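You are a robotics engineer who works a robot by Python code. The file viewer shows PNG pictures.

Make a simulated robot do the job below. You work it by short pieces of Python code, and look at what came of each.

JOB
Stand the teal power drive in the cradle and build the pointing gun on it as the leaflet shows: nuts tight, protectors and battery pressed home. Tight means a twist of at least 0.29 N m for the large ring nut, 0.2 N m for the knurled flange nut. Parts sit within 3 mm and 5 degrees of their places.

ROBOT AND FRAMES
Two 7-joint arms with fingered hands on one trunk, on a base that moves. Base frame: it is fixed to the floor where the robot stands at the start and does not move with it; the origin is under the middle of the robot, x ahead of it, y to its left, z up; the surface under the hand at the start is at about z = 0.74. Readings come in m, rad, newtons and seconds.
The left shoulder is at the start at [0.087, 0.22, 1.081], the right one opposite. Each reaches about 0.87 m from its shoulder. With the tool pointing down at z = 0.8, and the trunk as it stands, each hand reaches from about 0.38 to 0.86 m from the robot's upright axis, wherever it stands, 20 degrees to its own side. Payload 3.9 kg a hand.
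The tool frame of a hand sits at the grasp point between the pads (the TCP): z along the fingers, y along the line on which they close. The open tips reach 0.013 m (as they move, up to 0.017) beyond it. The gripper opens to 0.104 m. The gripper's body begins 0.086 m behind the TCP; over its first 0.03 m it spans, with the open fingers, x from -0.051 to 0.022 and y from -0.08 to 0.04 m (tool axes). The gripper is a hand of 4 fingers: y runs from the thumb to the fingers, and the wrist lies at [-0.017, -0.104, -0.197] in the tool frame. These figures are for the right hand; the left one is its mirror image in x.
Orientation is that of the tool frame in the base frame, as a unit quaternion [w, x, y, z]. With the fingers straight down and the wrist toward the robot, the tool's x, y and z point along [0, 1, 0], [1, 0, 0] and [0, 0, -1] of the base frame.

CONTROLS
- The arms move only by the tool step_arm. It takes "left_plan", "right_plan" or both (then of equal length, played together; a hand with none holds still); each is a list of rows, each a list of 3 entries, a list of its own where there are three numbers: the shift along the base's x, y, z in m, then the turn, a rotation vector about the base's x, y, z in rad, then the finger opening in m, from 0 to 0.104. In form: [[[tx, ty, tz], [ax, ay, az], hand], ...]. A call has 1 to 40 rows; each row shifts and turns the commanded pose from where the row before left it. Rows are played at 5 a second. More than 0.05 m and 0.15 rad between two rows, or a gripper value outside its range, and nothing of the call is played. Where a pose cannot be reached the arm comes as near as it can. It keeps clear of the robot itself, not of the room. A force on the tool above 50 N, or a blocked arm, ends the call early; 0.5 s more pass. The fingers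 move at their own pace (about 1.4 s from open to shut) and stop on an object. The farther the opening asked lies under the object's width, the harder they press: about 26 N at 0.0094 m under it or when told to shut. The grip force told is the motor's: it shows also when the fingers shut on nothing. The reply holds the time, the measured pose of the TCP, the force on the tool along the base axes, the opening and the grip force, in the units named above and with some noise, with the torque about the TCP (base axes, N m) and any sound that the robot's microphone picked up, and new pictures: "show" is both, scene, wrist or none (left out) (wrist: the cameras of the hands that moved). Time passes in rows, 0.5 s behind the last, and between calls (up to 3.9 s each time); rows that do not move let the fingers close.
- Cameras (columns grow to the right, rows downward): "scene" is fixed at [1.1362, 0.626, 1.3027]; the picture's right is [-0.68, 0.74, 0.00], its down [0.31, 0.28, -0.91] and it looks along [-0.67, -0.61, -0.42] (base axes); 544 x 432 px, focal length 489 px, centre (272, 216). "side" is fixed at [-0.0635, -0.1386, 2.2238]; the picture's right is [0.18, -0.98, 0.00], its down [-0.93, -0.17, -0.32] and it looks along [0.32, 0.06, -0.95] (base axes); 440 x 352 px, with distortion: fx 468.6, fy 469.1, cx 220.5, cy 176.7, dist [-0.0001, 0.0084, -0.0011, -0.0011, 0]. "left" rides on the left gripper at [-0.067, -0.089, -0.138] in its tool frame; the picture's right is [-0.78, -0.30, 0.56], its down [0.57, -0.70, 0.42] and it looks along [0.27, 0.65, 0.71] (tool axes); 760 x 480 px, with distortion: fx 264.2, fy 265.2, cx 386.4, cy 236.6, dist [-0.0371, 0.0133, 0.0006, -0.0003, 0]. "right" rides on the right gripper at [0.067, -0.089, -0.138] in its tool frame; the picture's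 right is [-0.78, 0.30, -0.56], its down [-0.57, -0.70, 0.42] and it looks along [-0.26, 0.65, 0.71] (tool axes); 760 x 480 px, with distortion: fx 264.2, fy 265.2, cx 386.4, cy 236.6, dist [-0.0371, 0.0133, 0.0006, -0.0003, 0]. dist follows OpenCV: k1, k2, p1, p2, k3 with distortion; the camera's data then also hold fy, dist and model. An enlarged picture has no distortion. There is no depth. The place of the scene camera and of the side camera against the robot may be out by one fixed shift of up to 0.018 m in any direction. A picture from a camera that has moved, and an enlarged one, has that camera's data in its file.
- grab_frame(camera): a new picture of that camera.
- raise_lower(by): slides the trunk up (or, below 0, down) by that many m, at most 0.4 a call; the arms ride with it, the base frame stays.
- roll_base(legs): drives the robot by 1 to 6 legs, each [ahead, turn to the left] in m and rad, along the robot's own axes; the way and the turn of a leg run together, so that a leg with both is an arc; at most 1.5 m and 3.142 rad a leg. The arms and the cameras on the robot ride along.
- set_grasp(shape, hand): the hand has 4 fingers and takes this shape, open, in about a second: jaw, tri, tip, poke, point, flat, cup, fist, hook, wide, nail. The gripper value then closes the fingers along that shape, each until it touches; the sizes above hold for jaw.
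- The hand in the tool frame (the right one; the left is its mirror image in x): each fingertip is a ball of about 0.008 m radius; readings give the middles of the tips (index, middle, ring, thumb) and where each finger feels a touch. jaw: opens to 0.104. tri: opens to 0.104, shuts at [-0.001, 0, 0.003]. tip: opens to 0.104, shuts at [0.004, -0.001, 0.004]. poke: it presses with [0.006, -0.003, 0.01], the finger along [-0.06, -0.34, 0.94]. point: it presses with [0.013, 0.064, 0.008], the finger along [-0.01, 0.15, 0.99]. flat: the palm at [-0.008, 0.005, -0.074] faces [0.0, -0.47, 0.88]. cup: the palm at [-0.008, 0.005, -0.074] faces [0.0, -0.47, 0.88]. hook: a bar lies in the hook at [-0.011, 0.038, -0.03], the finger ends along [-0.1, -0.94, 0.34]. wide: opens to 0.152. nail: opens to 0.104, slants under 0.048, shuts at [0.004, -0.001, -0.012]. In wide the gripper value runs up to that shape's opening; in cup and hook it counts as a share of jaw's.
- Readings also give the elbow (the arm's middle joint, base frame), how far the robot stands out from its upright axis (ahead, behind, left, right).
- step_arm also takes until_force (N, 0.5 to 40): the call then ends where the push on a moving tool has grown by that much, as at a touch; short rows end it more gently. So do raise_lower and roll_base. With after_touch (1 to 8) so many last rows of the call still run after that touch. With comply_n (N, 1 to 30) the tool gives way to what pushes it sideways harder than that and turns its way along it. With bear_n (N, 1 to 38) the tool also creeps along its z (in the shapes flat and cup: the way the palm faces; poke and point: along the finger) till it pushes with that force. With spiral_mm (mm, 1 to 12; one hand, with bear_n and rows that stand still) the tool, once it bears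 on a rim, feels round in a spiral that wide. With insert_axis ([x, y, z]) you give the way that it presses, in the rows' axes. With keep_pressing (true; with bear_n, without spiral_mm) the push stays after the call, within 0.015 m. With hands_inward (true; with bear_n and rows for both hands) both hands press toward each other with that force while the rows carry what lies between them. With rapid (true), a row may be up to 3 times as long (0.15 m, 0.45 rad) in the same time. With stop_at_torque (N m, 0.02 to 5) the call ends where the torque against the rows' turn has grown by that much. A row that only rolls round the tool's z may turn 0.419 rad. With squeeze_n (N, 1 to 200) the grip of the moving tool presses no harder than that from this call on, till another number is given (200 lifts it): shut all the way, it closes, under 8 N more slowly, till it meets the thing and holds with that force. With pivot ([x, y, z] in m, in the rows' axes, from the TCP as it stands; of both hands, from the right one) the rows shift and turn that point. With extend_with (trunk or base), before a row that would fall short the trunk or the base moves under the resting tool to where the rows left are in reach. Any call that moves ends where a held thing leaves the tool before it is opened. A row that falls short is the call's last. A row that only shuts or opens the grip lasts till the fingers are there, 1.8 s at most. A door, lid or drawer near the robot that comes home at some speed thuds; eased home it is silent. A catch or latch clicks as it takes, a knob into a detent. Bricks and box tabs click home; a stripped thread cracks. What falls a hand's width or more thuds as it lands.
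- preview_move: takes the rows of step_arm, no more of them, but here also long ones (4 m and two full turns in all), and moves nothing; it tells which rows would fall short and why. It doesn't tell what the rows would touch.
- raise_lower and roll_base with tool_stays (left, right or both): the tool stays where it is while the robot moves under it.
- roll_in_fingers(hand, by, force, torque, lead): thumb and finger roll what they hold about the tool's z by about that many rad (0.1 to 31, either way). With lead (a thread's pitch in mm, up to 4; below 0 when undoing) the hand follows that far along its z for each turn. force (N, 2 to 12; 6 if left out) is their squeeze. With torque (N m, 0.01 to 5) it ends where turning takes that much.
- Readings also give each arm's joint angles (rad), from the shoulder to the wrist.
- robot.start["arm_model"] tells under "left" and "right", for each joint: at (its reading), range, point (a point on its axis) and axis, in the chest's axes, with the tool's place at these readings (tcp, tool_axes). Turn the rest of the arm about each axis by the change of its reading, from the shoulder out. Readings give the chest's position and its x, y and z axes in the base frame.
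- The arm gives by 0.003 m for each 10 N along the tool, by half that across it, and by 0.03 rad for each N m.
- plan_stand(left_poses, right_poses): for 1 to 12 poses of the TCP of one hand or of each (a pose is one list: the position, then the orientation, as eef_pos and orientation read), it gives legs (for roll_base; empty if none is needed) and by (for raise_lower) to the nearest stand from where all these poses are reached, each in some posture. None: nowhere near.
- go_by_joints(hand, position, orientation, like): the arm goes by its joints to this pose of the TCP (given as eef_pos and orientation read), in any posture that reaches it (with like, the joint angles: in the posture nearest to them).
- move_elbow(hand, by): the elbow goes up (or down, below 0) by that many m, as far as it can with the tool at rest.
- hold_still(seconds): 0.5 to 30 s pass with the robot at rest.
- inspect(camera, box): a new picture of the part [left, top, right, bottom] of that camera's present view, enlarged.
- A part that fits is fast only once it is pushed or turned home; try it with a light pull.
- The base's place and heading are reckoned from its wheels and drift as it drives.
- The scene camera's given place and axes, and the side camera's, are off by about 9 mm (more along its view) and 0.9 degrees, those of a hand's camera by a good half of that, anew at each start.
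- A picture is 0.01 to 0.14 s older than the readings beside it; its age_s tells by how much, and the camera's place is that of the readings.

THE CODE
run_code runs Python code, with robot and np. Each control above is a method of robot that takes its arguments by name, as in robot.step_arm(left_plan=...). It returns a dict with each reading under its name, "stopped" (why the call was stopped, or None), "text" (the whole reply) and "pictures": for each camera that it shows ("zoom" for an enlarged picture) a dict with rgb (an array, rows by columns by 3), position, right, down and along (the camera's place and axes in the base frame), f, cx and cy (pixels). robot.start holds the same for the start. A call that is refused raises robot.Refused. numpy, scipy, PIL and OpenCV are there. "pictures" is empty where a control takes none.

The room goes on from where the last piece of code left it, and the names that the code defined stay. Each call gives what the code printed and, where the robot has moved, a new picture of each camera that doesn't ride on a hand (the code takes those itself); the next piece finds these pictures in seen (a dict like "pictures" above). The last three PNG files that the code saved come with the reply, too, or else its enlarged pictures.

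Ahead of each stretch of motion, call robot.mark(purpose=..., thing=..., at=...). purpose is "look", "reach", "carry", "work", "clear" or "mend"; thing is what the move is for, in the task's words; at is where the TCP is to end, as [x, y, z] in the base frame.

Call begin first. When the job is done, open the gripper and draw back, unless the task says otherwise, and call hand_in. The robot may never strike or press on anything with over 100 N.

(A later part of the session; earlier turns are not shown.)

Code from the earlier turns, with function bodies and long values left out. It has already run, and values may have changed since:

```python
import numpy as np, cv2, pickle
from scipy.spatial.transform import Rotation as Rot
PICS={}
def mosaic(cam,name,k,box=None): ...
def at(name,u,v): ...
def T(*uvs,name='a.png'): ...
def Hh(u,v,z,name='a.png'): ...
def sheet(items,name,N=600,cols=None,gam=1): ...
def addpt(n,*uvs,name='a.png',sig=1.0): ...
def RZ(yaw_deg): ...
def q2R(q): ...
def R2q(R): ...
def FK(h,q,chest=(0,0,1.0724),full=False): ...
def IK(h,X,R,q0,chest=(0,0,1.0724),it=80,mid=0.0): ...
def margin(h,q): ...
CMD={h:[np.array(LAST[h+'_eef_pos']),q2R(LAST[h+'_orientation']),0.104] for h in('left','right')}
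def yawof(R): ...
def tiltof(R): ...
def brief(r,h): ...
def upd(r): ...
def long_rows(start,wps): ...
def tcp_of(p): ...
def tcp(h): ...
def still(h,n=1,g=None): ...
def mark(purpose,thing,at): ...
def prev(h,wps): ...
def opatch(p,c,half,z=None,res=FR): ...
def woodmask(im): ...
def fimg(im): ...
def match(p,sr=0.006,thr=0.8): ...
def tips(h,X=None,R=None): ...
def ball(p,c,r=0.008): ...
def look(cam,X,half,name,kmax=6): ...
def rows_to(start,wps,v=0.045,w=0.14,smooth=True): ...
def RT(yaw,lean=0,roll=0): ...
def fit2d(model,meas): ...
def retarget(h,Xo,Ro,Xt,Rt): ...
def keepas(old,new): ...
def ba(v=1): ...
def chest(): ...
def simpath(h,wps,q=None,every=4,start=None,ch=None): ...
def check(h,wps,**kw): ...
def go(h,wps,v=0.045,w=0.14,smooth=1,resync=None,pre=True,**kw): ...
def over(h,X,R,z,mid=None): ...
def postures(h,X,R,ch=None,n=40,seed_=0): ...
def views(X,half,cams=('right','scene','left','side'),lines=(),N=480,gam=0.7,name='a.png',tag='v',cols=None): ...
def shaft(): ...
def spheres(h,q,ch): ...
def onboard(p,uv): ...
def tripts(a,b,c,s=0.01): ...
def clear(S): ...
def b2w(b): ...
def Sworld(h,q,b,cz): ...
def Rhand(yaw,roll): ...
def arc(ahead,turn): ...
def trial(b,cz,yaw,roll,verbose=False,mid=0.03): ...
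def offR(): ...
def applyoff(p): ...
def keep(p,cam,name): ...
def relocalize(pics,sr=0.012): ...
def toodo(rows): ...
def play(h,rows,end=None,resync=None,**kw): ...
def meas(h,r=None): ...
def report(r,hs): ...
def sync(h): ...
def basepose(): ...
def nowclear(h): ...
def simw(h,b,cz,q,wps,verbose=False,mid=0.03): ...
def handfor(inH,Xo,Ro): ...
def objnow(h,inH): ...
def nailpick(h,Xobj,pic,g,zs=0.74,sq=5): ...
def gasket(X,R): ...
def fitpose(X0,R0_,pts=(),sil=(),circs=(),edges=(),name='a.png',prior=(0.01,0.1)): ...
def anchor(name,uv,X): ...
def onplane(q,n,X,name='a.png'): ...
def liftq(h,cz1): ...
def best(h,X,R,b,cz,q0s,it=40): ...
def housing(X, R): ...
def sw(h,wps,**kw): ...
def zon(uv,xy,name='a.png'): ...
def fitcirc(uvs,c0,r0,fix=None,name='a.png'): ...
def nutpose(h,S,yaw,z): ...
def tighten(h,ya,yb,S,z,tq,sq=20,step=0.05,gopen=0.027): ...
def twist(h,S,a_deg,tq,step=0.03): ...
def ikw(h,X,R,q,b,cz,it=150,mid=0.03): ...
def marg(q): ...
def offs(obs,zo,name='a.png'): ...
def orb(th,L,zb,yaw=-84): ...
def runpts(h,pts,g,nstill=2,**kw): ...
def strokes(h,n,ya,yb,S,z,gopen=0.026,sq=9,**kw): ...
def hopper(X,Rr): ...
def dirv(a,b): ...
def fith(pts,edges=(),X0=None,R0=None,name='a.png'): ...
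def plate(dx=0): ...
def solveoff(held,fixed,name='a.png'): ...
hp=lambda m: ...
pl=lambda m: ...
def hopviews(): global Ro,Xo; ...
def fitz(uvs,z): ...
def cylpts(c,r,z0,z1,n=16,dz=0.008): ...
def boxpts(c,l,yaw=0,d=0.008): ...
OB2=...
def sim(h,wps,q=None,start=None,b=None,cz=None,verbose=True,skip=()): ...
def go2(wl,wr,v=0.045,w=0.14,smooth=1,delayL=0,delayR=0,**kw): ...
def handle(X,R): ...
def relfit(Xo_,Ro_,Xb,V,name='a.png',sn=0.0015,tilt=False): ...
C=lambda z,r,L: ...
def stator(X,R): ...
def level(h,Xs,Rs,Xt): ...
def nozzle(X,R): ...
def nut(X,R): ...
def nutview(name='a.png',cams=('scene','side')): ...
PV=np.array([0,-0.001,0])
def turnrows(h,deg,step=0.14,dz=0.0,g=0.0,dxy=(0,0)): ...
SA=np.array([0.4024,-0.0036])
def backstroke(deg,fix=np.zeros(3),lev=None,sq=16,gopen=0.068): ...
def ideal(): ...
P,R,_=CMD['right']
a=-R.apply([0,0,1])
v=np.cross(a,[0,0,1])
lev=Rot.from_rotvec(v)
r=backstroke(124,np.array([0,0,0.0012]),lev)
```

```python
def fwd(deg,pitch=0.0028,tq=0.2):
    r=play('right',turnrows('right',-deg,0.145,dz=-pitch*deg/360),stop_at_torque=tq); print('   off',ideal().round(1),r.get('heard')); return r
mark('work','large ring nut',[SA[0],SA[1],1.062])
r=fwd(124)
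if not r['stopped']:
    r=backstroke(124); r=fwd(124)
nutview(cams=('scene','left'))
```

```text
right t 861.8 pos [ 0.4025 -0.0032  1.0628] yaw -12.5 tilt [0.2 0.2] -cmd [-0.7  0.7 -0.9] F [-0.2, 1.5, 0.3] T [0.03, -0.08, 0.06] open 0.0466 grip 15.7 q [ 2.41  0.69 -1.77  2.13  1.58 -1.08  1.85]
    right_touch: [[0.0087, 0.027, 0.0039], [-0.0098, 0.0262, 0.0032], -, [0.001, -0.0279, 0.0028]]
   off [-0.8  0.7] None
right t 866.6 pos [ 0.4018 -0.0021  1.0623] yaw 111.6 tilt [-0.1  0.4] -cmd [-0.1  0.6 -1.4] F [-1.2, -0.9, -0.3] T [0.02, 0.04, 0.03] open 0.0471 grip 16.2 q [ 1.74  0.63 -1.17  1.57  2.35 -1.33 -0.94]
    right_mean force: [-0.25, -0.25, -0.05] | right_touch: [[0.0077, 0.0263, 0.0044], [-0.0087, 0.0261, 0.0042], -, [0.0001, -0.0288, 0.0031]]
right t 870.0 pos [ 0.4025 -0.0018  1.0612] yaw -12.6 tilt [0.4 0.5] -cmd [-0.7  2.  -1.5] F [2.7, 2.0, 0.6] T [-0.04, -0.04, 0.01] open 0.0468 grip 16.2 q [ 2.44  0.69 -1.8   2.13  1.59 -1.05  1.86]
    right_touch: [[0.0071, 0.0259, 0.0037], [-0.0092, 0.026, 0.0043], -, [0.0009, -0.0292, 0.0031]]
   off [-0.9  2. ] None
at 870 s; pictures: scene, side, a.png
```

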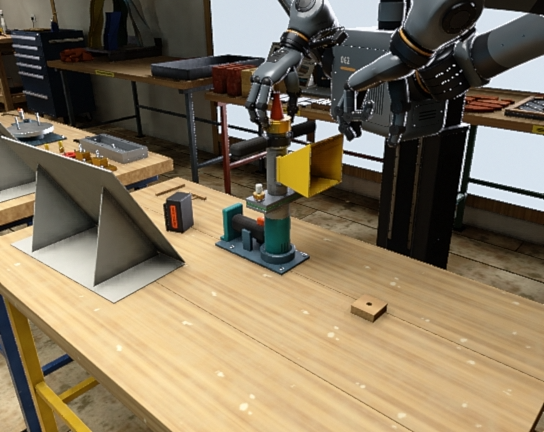

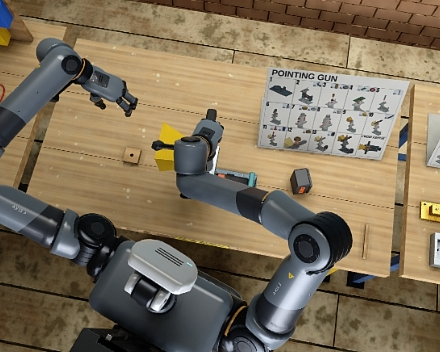

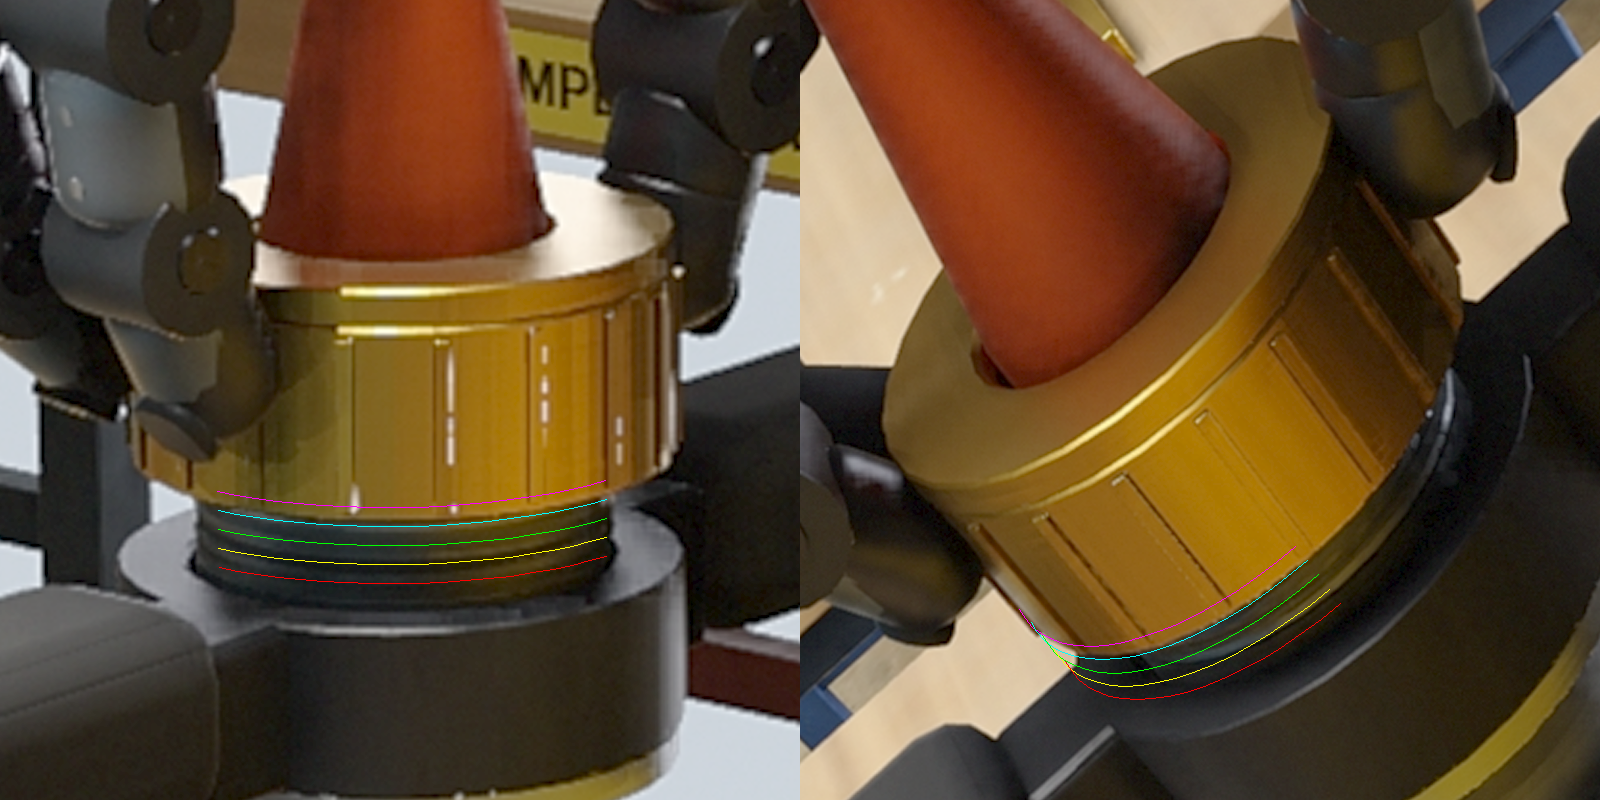

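```python
def fwd(deg,pitch=0.003,tq=0.2,dxy=(0.0005,0.0002)):
    r=play('right',turnrows('right',-deg,0.145,dz=-pitch*deg/360,dxy=dxy),stop_at_torque=tq); print('   off',ideal().round(1),r.get('heard')); return r
mark('work','large ring nut',[SA[0],SA[1],1.059])
for k in range(4):
    r=backstroke(124,np.array([0,0,0.0018]) if k==0 else np.array([-0.0005,-0.0002,0.0003]))
    if r['stopped']: break
    r=fwd(124)
    if r['stopped'] or np.linalg.norm(r['right_contact_force'])>7: break
nutview(cams=('scene','left'))
```

```text
right t 874.5 pos [ 0.4008 -0.0031  1.0621] yaw 111.5 tilt [-0.3  0.2] -cmd [-1.1 -0.4 -2.4] F [-1.6, -0.5, 0.1] T [0.0, 0.0, 0.01] open 0.0487 grip 15.8 q [ 1.76  0.64 -1.19  1.57  2.37 -1.32 -0.95]
    right_mean force: [-0.18, 0.24, 0.02] | right_touch: [[0.0067, 0.0258, 0.0038], [-0.0097, 0.0256, 0.004], -, [-0.0004, -0.0284, 0.0034]]
right t 878.0 pos [ 0.4035 -0.0023  1.0614] yaw -12.4 tilt [ 0.2 -0. ] -cmd [-0.2  1.4 -2.1] F [-0.1, 4.1, -0.4] T [0.0, 0.03, 0.03] open 0.0468 grip 15.9 q [ 2.48  0.67 -1.83  2.12  1.62 -1.03  1.85]
    right_touch: [[0.008, 0.0245, 0.0045], [-0.0105, 0.0257, 0.0041], -, [0.0002, -0.0292, 0.003]]
   off [0.1 1.6] None
right t 883.0 pos [ 0.4011 -0.0031  1.0618] yaw 111.6 tilt [-0.5  0.1] -cmd [-0.8 -0.4 -2. ] F [-0.4, -0.2, 0.1] T [-0.02, -0.01, -0.02] open 0.0472 grip 16.5 q [ 1.76  0.64 -1.2   1.56  2.37 -1.32 -0.96]
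    right_mean force: [-0.71, -0.03, -0.07] | right_touch: [[0.0078, 0.0248, 0.0041], [-0.0111, 0.0257, 0.0037], -, [-0.0009, -0.0291, 0.004]]
right t 886.4 pos [ 0.4034 -0.0032  1.0607] yaw -12.8 tilt [0.3 0.3] -cmd [-0.4  0.4 -2. ] F [0.4, 2.3, 1.7] T [0.02, -0.04, 0.01] open 0.046 grip 16.0 q [ 2.52  0.66 -1.87  2.12  1.64 -0.98  1.86]
    right_touch: [[0.0087, 0.0247, 0.004], [-0.0099, 0.0255, 0.004], -, [-0.0011, -0.0286, 0.0032]]
   off [0.  0.6] None
right t 891.0 pos [ 0.4018 -0.0025  1.0609] yaw 111.7 tilt [-0.2  0.5] -cmd [-0.1  0.2 -2.1] F [-0.5, -0.6, -0.3] T [-0.02, 0.0, -0.05] open 0.0486 grip 15.8 q [ 1.76  0.64 -1.21  1.57  2.38 -1.31 -0.96]
    right_mean force: [0.07, 0.03, 0.21] | right_touch: [[0.0074, 0.0249, 0.0042], [-0.0098, 0.0249, 0.0039], -, [-0.0009, -0.029, 0.0029]]
right t 894.5 pos [ 0.4041 -0.0022  1.0598] yaw -12.4 tilt [0.2 0.1] -cmd [ 0.3  1.4 -2.2] F [1.3, 2.9, 1.2] T [-0.02, -0.06, 0.04] open 0.0466 grip 15.3 q [ 2.57  0.63 -1.91  2.12  1.67 -0.93  1.86]
    right_touch: [[0.0081, 0.0248, 0.0035], [-0.0102, 0.0249, 0.0042], -, [-0.0017, -0.0313, 0.0029]]
   off [0.7 1.6] None
right t 899.1 pos [ 0.4022 -0.0023  1.0594] yaw 111.6 tilt [-0.1  0.1] -cmd [ 0.3  0.4 -2.9] F [0.1, 0.1, 1.2] T [0.01, 0.07, 0.01] open 0.0483 grip 16.3 q [ 1.77  0.64 -1.22  1.57  2.38 -1.3  -0.97]
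    right_mean force: [0.01, 0.03, -0.05] | right_touch: [[0.0082, 0.0252, 0.0041], [-0.0096, 0.0247, 0.0032], -, [0.0013, -0.0283, 0.0032]]
right t 902.6 pos [ 0.4037 -0.0033  1.0577] yaw -12.6 tilt [ 0.4 -0. ] -cmd [ 0.   0.3 -3.6] F [0.0, -0.5, -1.0] T [0.01, 0.02, 0.04] open 0.0463 grip 16.0 q [ 2.61  0.62 -1.94  2.12  1.7  -0.9   1.85]
    right_touch: [[0.008, 0.0248, 0.0042], [-0.0094, 0.0252, 0.0035], -, [0.0001, -0.0299, 0.0026]]
   off [0.4 0.5] None
at 903 s; pictures: scene, side, a.png
```

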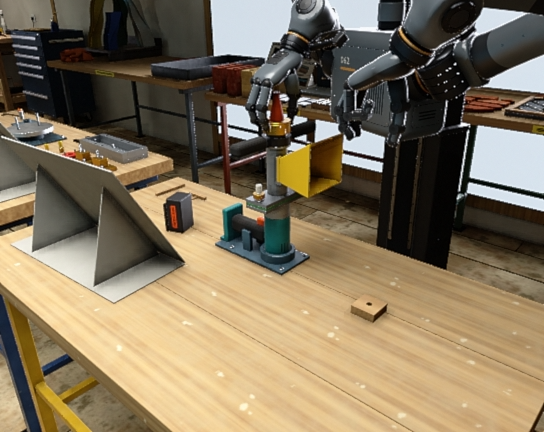

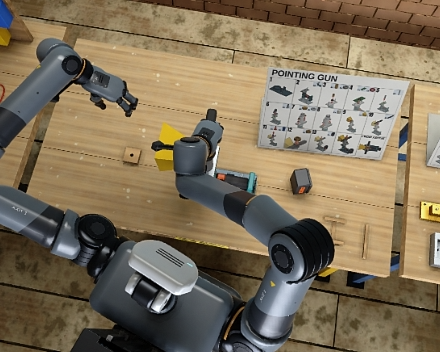

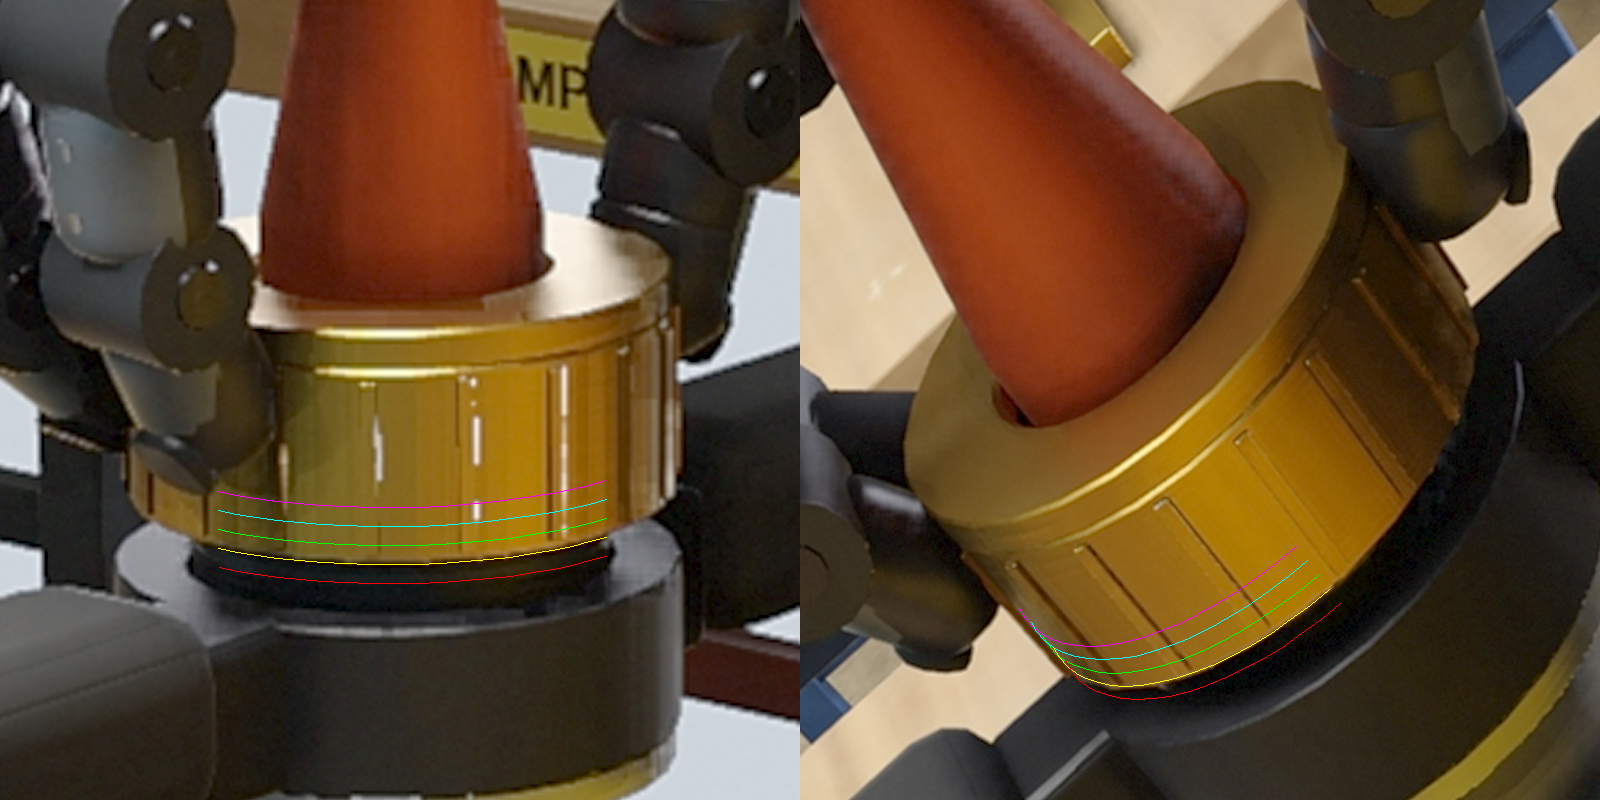

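```python
def fwd2(deg,step,tq=0.14,dxy=(0.0005,0.0004)):
    r=play('right',turnrows('right',-deg,step,dz=-0.003*deg/360,dxy=dxy),stop_at_torque=tq); print('   off',ideal().round(1),r.get('heard')); return r
mark('work','large ring nut',[SA[0],SA[1],1.057])
for k,stp in enumerate((0.145,0.09)):
    r=backstroke(124,np.array([-0.0005,-0.0003,0.0012]),sq=14)
    if r['stopped']: break
    r=fwd2(124,stp,tq=0.17)
    if r['stopped'] or np.linalg.norm(r['right_contact_force'])>7: break
nutview(cams=('scene','left'))
```

```text
right t 907.2 pos [ 0.4011 -0.0014  1.0595] yaw 111.7 tilt [-0.1  0.3] -cmd [-0.8  1.4 -2.9] F [0.5, -0.1, 0.1] T [-0.01, 0.01, 0.01] open 0.0491 grip 14.0 q [ 1.78  0.64 -1.23  1.57  2.39 -1.3  -0.97]
    right_mean force: [-0.2, 0.04, 0.19] | right_touch: [[0.0084, 0.0237, 0.0041], [-0.0091, 0.0246, 0.0038], -, [0.0012, -0.0302, 0.0037]]
right t 910.8 pos [ 0.404  -0.0036  1.0582] yaw -12.5 tilt [0.4 0.1] -cmd [ 0.2 -0.1 -3.3] F [0.1, -1.3, 1.3] T [-0.04, -0.03, 0.03] open 0.0457 grip 13.6 q [ 2.65  0.6  -1.97  2.12  1.72 -0.86  1.85]
    right_touch: [[0.0086, 0.0241, 0.0041], [-0.0096, 0.0238, 0.0038], -, [-0.0004, -0.0305, 0.0027]]
   off [0.6 0.2] None
right t 915.4 pos [ 0.402  -0.003   1.0583] yaw 111.3 tilt [-0.3  0.2] -cmd [ 0.1 -0.3 -4.3] F [0.1, -0.4, 0.5] T [0.01, -0.03, 0.01] open 0.0494 grip 14.0 q [ 1.79  0.64 -1.24  1.56  2.4  -1.3  -0.97]
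    right_mean force: [-0.27, 0.02, -0.06] | right_touch: [[0.0091, 0.0262, 0.004], [-0.0094, 0.0266, 0.0041], -, [0.0006, -0.0282, 0.0031]]
right t 920.8 pos [ 0.4037 -0.0024  1.0576] yaw -3.0 tilt [0.3 0.3] -cmd [-0.  1. -4.] F [0.0, 0.7, 1.0] T [0.01, -0.01, 0.16] open 0.0459 grip 14.4 q [ 2.62  0.66 -1.99  2.15  1.65 -0.76  1.72]
    right_touch: [[0.0087, 0.0251, 0.004], [-0.0088, 0.0253, 0.0045], -, [0.0002, -0.0295, 0.0031]] | stopped in row 24 (right hand): the torque grew by the amount asked; the commanded pose is now the measured one
   off [0.3 1.2] None
at 921 s; pictures: scene, side, a.png
```

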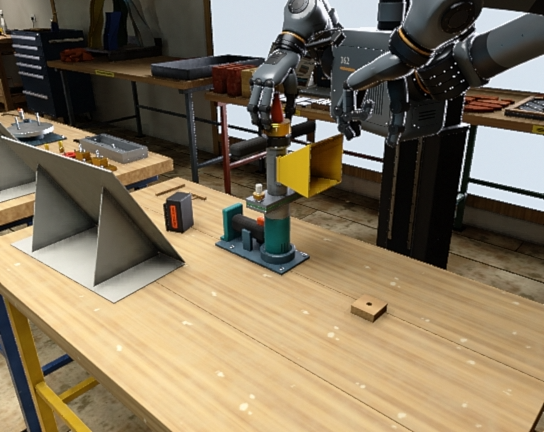

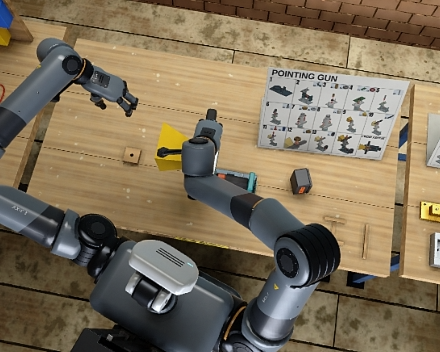

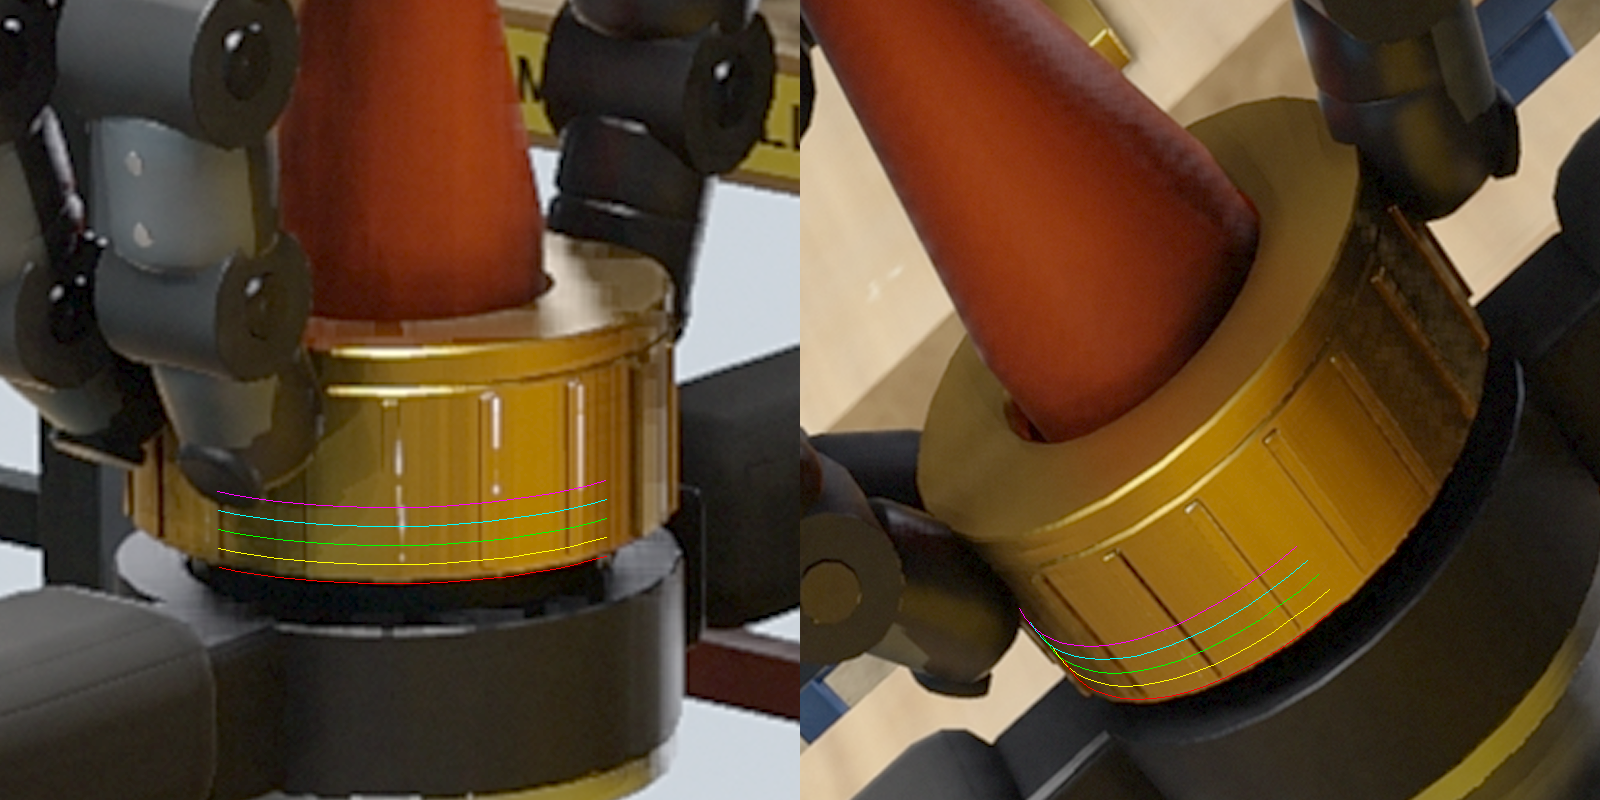

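```python
mark('work','large ring nut',[SA[0],SA[1],1.0565])
r=backstroke(80,np.array([-0.0005,-0.0003,-0.0008]),sq=24)
r=play('right',turnrows('right',-60,0.04,dz=-0.0003),stop_at_torque=0.3); print(r.get('heard'))
print(r['text'].split('\n')[-6:])
nutview(cams=('scene','left'))
```

```text
right t 924.8 pos [ 0.4018 -0.001   1.0582] yaw 76.6 tilt [-0.4  0.5] -cmd [-0.6  0.6  1.4] F [0.1, 1.5, 0.8] T [-0.01, -0.03, 0.01] open 0.0515 grip 16.5 q [ 1.95  0.85 -1.45  1.89  2.24 -0.84 -0.32]
    right_mean force: [-0.12, 0.05, 0.2] | right_touch: [[0.0077, 0.0239, 0.0049], -, -, -]
right t 926.6 pos [ 0.4014 -0.0015  1.057 ] yaw 68.2 tilt [-0.2  0.1] -cmd [-1.8  0.9  0.5] F [-1.6, 1.3, -0.1] T [-0.01, 0.02, 0.34] open 0.0435 grip 23.8 q [ 2.02  0.87 -1.52  1.96  2.15 -0.74 -0.1 ]
    right_touch: [[0.0091, 0.0236, 0.0033], [-0.009, 0.025, 0.0038], -, [-0.0019, -0.0301, 0.0029]] | stopped in row 5 (right hand): the torque grew by the amount asked; the commanded pose is now the measured one
None
['trunk travel left (down, up): [-0.581, 0.359]', 'robot x, y, heading: [-0.0621, 0.0133, -0.305]', 'stands out: [0.498, 0.235, 0.552, 0.371]', 'chest position: [-0.061, 0.0185, 1.1287]', 'chest axes: [[0.9536, -0.3011, 0.0001], [0.3011, 0.9536, -0.0002], [0.0, 0.0002, 1.0]]', 'stopped in row 5 (right hand): the torque grew by the amount asked; the commanded pose is now the measured one']
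at 927 s; pictures: scene, side, a.png
```

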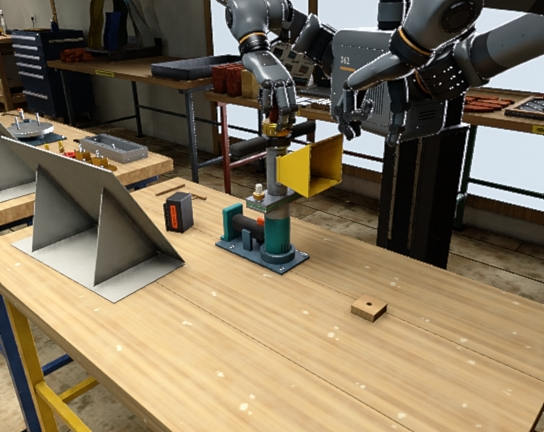

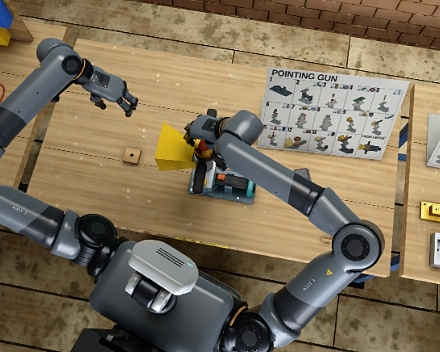

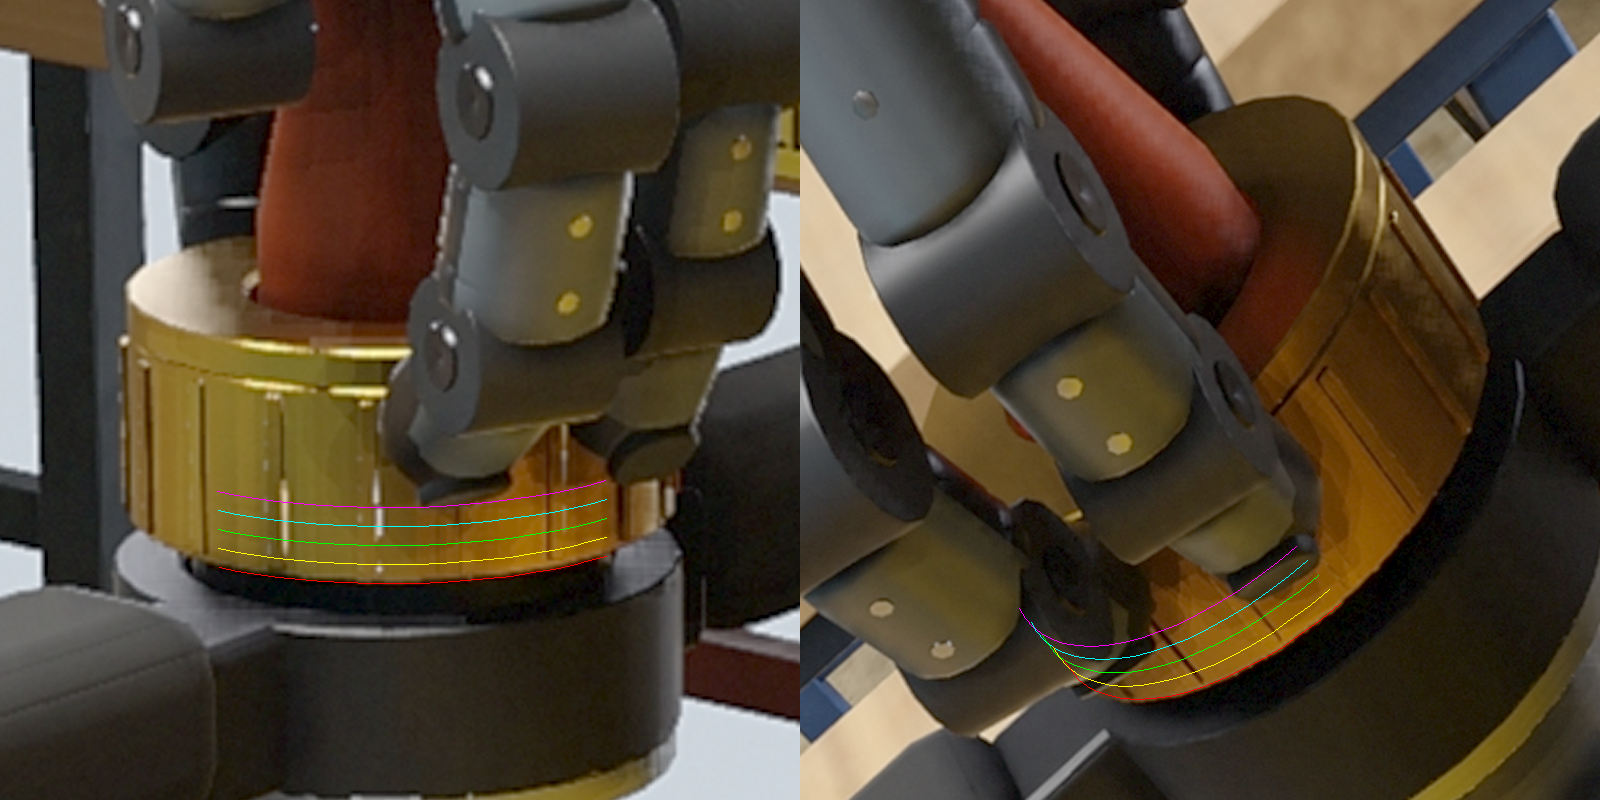

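```python
r=play('right',turnrows('right',-12,0.02),stop_at_torque=0.1); print(r.get('heard'))
nutview(cams=('scene','left'))
```

```text
right t 928.4 pos [ 0.4012 -0.0014  1.058 ] yaw 65.3 tilt [-0.1 -0. ] -cmd [-0.3  0.2  1. ] F [0.6, 0.1, 1.0] T [-0.01, 0.01, 0.32] open 0.0437 grip 24.0 q [ 2.05  0.88 -1.56  1.99  2.11 -0.72 -0.02]
    right_touch: [[0.0088, 0.0238, 0.0035], [-0.0102, 0.0241, 0.0038], -, [-0.0013, -0.0294, 0.0034]] | stopped in row 5 (right hand): the torque grew by the amount asked; the commanded pose is now the measured one
None
at 928 s; pictures: scene, side, a.png
```

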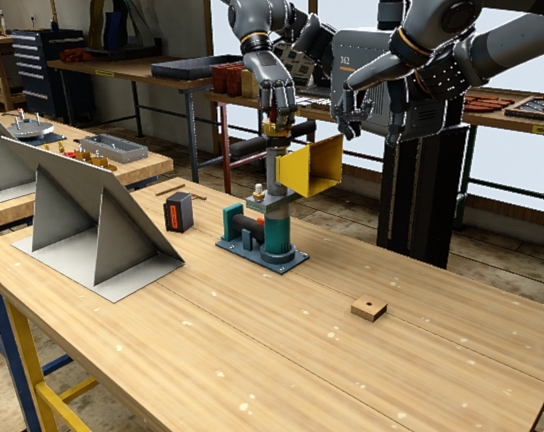

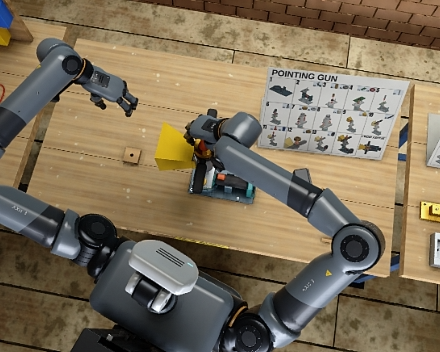

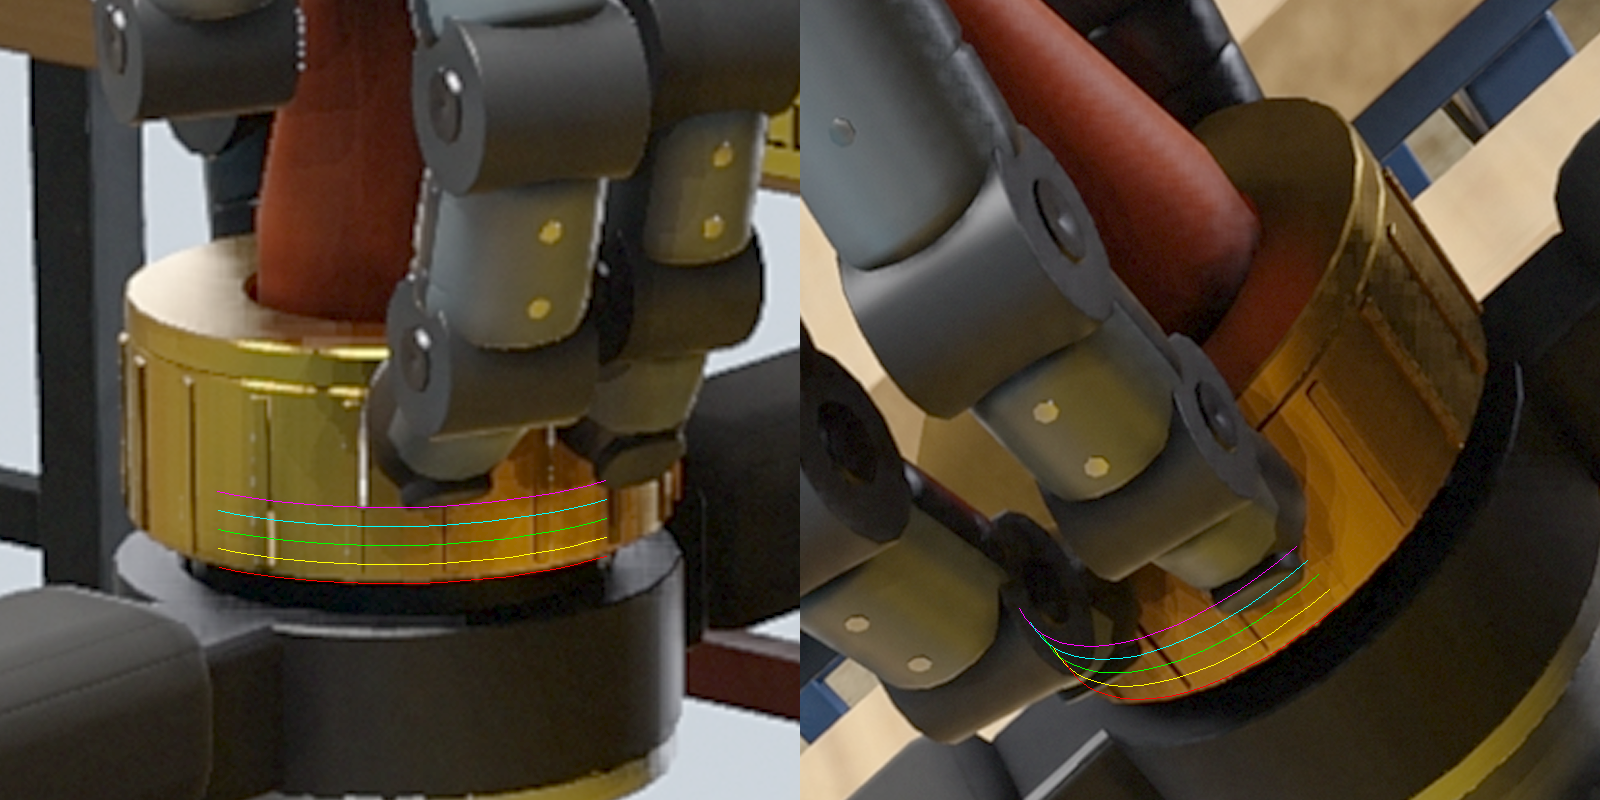

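```python
r=play('right',turnrows('right',-5,0.02),stop_at_torque=0.25); print(r.get('heard'))
nutview(cams=('scene','left'))
```

```text
right t 929.9 pos [0.4015 0.0003 1.0574] yaw 60.6 tilt [-0.2  0.1] -cmd [ 0.2  1.7 -0.5] F [1.2, 3.8, 0.7] T [-0.02, 0.01, 0.54] open 0.0433 grip 24.4 q [ 2.1   0.89 -1.6   2.02  2.05 -0.67  0.11]
    right_touch: [[0.0067, 0.0239, 0.004], [-0.0104, 0.0246, 0.0035], -, [-0.0009, -0.0297, 0.003]]
None
at 930 s; pictures: scene, side, a.png
```

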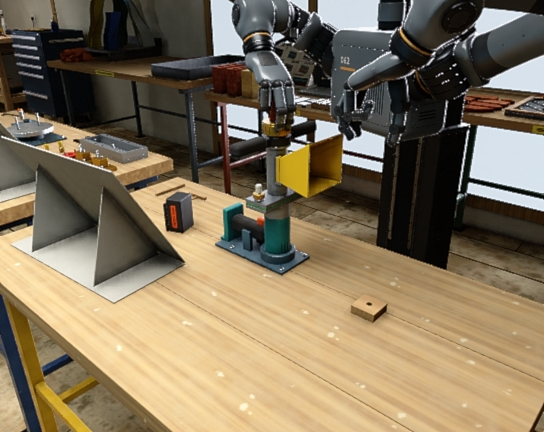

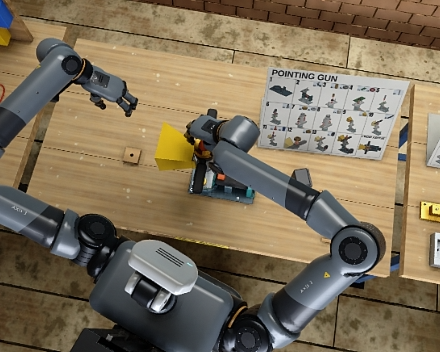

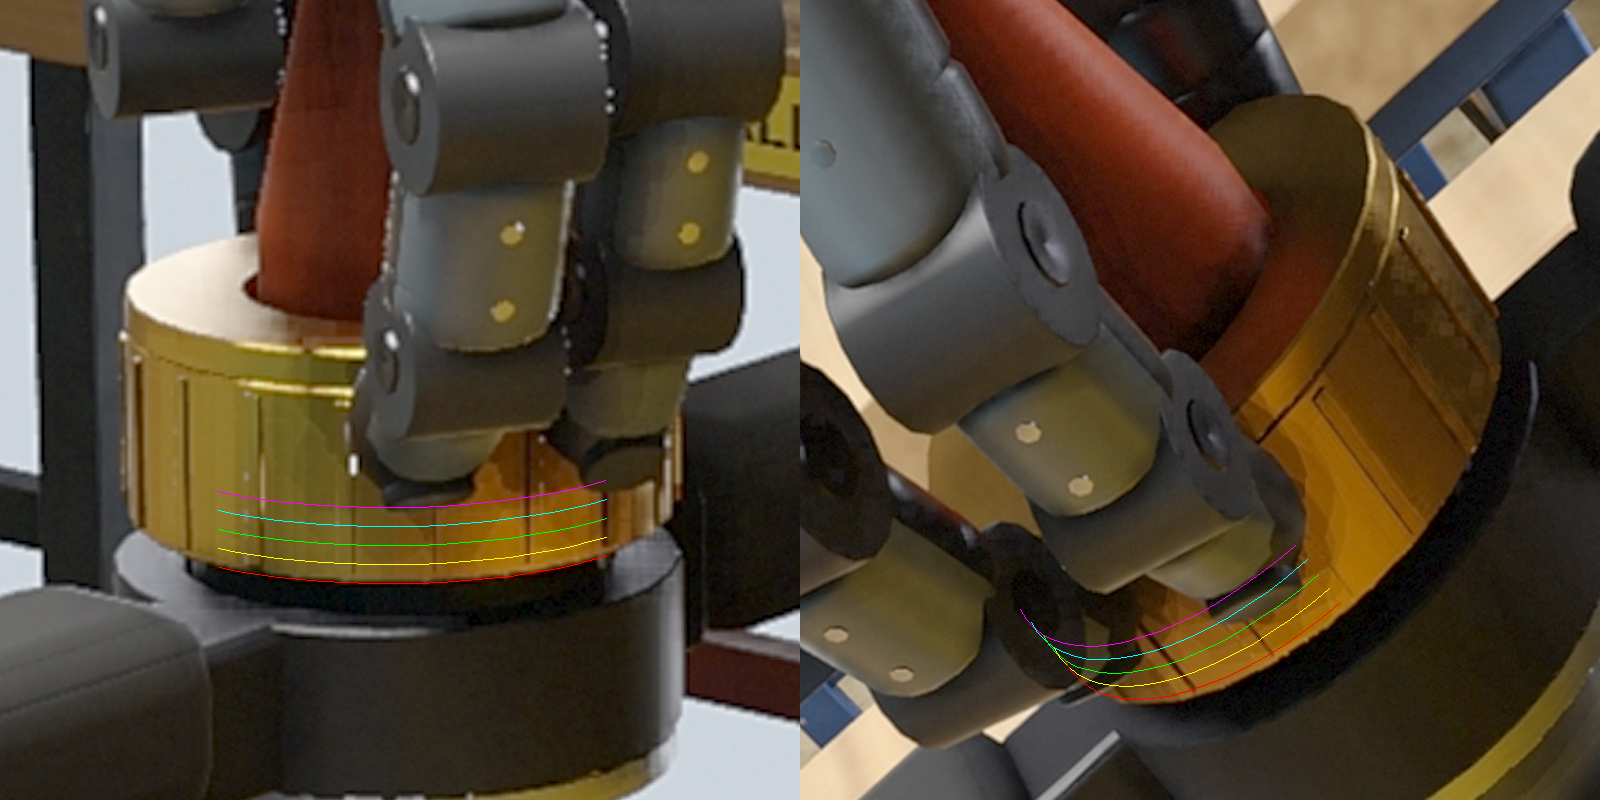

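```python
ks=[k for k in PICS if k[0] in 'RL' and k[1:].isdigit() or k.endswith('M')]
print([(k,np.round(PICS[k]['position'],2).tolist()) for k in ks])
BT=np.array([0.441,-0.30,0.79]); RL=np.array([0.4027,-0.158,0.79])
look('side',BT,0.06,'t1'); look('scene',BT,0.06,'t2'); look('side',RL,0.06,'t3'); look('scene',RL,0.06,'t4')
sheet([('t1',BT,0.06),('t2',BT,0.06),('rightM',BT,0.06),('R12',BT,0.06),('t3',RL,0.06),('t4',RL,0.06),('rightM',RL,0.06),('R12',RL,0.06)],'a.png',N=500,cols=4,gam=0.55)
OB2.pop('battery',None)
P,R,_=CMD['right']
for ya,yb in ((19.4,180.5),(-70.6,90.5)):
    print('---',ya,yb)
    wps=[(P+[0,0,0.08],R,0.07),(np.array([0.42,-0.2,1.08]),RZ((60+ya)/2),0.08),(np.array([0.441,-0.30,0.89]),RZ(ya),0.08),(np.array([0.441,-0.30,0.815]),RZ(ya),0.08),(np.array([0.44,-0.29,0.87]),RZ(ya+20),0),(np.array([0.42,-0.26,0.91]),RZ(ya+90),0),(np.array([0.4027,-0.2,0.92]),RZ(yb),0),(np.array([0.4027,-0.183,0.905]),RZ(yb),0),(np.array([0.4027,-0.183,0.815]),RZ(yb),0)]
    sim('right',wps); check('right',wps)
```

```text
[('sideM', [-0.06, -0.14, 2.22]), ('sceneM', [1.14, 0.63, 1.3]), ('leftM', [0.48, 0.14, 1.22]), ('rightM', [0.41, -0.28, 1.16]), ('L1', [0.67, 0.12, 1.1]), ('L2', [0.67, 0.12, 1.02]), ('L3', [0.67, 0.12, 1.06]), ('L4', [0.63, 0.09, 0.99]), ('L5', [0.63, 0.09, 1.0]), ('L6', [0.33, 0.1, 1.05]), ('L7', [0.37, 0.35, 1.09]), ('R1', [0.39, -0.34, 0.94]), ('R2', [0.39, -0.33, 0.94]), ('R3', [0.38, -0.34, 1.05]), ('R4', [0.41, -0.33, 0.89]), ('R5', [0.41, -0.33, 0.9]), ('R6', [0.39, -0.11, 1.07]), ('L8', [0.64, 0.13, 1.15]), ('L9', [0.51, 0.31, 1.16]), ('R7', [0.28, -0.47, 1.16]), ('R8', [0.28, -0.47, 1.16]), ('L10', [0.41, 0.33, 1.12]), ('R10', [0.18, -0.33, 1.14]), ('R11', [0.3, -0.39, 1.11]), ('R12', [0.39, -0.23, 1.18]), ('L12', [0.39, 0.32, 1.22])]
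--- 19.4 180.5
[ 0.401 -0.001  1.138] 60 e0.0000 dq0.09 [ 1.98  0.9  -1.29  1.92  2.04 -0.97  0.13] {'noz': (0.002, 3)}
[ 0.42 -0.2   1.08] 40 e0.0000 dq0.05 [ 1.58  1.33 -1.15  2.11  1.82 -1.02  0.18] {'noz': (0.023, 7)}
[ 0.441 -0.3    0.89 ] 19 e0.0000 dq0.06 [ 1.14  1.36 -1.3   2.1   1.19 -0.74  0.52] {}
[ 0.441 -0.3    0.815] 19 e0.0000 dq0.05 [ 0.99  1.26 -1.32  2.01  0.98 -0.66  0.57] {}
[ 0.44 -0.29  0.87] 39 e0.0000 dq0.13 [ 1.11  1.29 -1.24  1.99  1.55 -0.73 -0.08] {}
[ 0.42 -0.26  0.91] 109 e0.0000 dq0.13 [ 1.14  0.92 -0.93  1.55  2.05 -1.59 -1.36] {}
[ 0.403 -0.2    0.92 ] -180 e0.0000 dq0.06 [ 1.59  0.65 -1.43  1.44  2.17 -1.91 -2.31] {}
[ 0.403 -0.183  0.905] -180 e0.0000 dq0.02 [ 1.6   0.61 -1.46  1.42  2.18 -1.87 -2.3 ] {}
[ 0.403 -0.183  0.815] -180 e0.0000 dq0.03 [ 1.47  0.51 -1.53  1.34  2.05 -1.76 -2.36] {}
--- -70.6 90.5
[ 0.401 -0.001  1.138] 60 e0.0000 dq0.09 [ 1.98  0.9  -1.29  1.92  2.04 -0.97  0.13] {'noz': (0.002, 3)}
[ 0.42 -0.2   1.08] -5 e0.0000 dq0.09 [ 1.77  1.29 -1.37  2.27  1.36 -1.23  1.25] {'noz': (0.027, 7)}
[ 0.441 -0.3    0.89 ] -71 e0.0000 dq0.09 [ 1.52  1.   -1.64  2.01  1.07 -1.63  2.31] {}
[ 0.441 -0.3    0.815] -71 e0.0000 dq0.04 [ 1.37  0.91 -1.68  1.93  0.93 -1.57  2.36] {}
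[ 0.44 -0.29  0.87] -51 e0.0000 dq0.07 [ 1.38  1.07 -1.59  2.1   0.84 -1.48  2.04] {}
[ 0.42 -0.26  0.91] 19 e0.0000 dq0.12 [ 1.23  1.38 -1.35  2.23  1.12 -0.78  0.69] {}
[ 0.403 -0.2    0.92 ] 91 e0.0000 dq0.13 [ 1.14  1.04 -0.98  1.85  2.   -1.26 -0.92] {}
[ 0.403 -0.183  0.905] 90 e0.0000 dq0.03 [ 1.11  1.   -0.99  1.87  1.95 -1.23 -0.89] {}
[ 0.403 -0.183  0.815] 90 e0.0000 dq0.03 [ 0.97  0.91 -1.04  1.8   1.8  -1.16 -0.98] {}
at 930 s; pictures: scene, side, a.png
```

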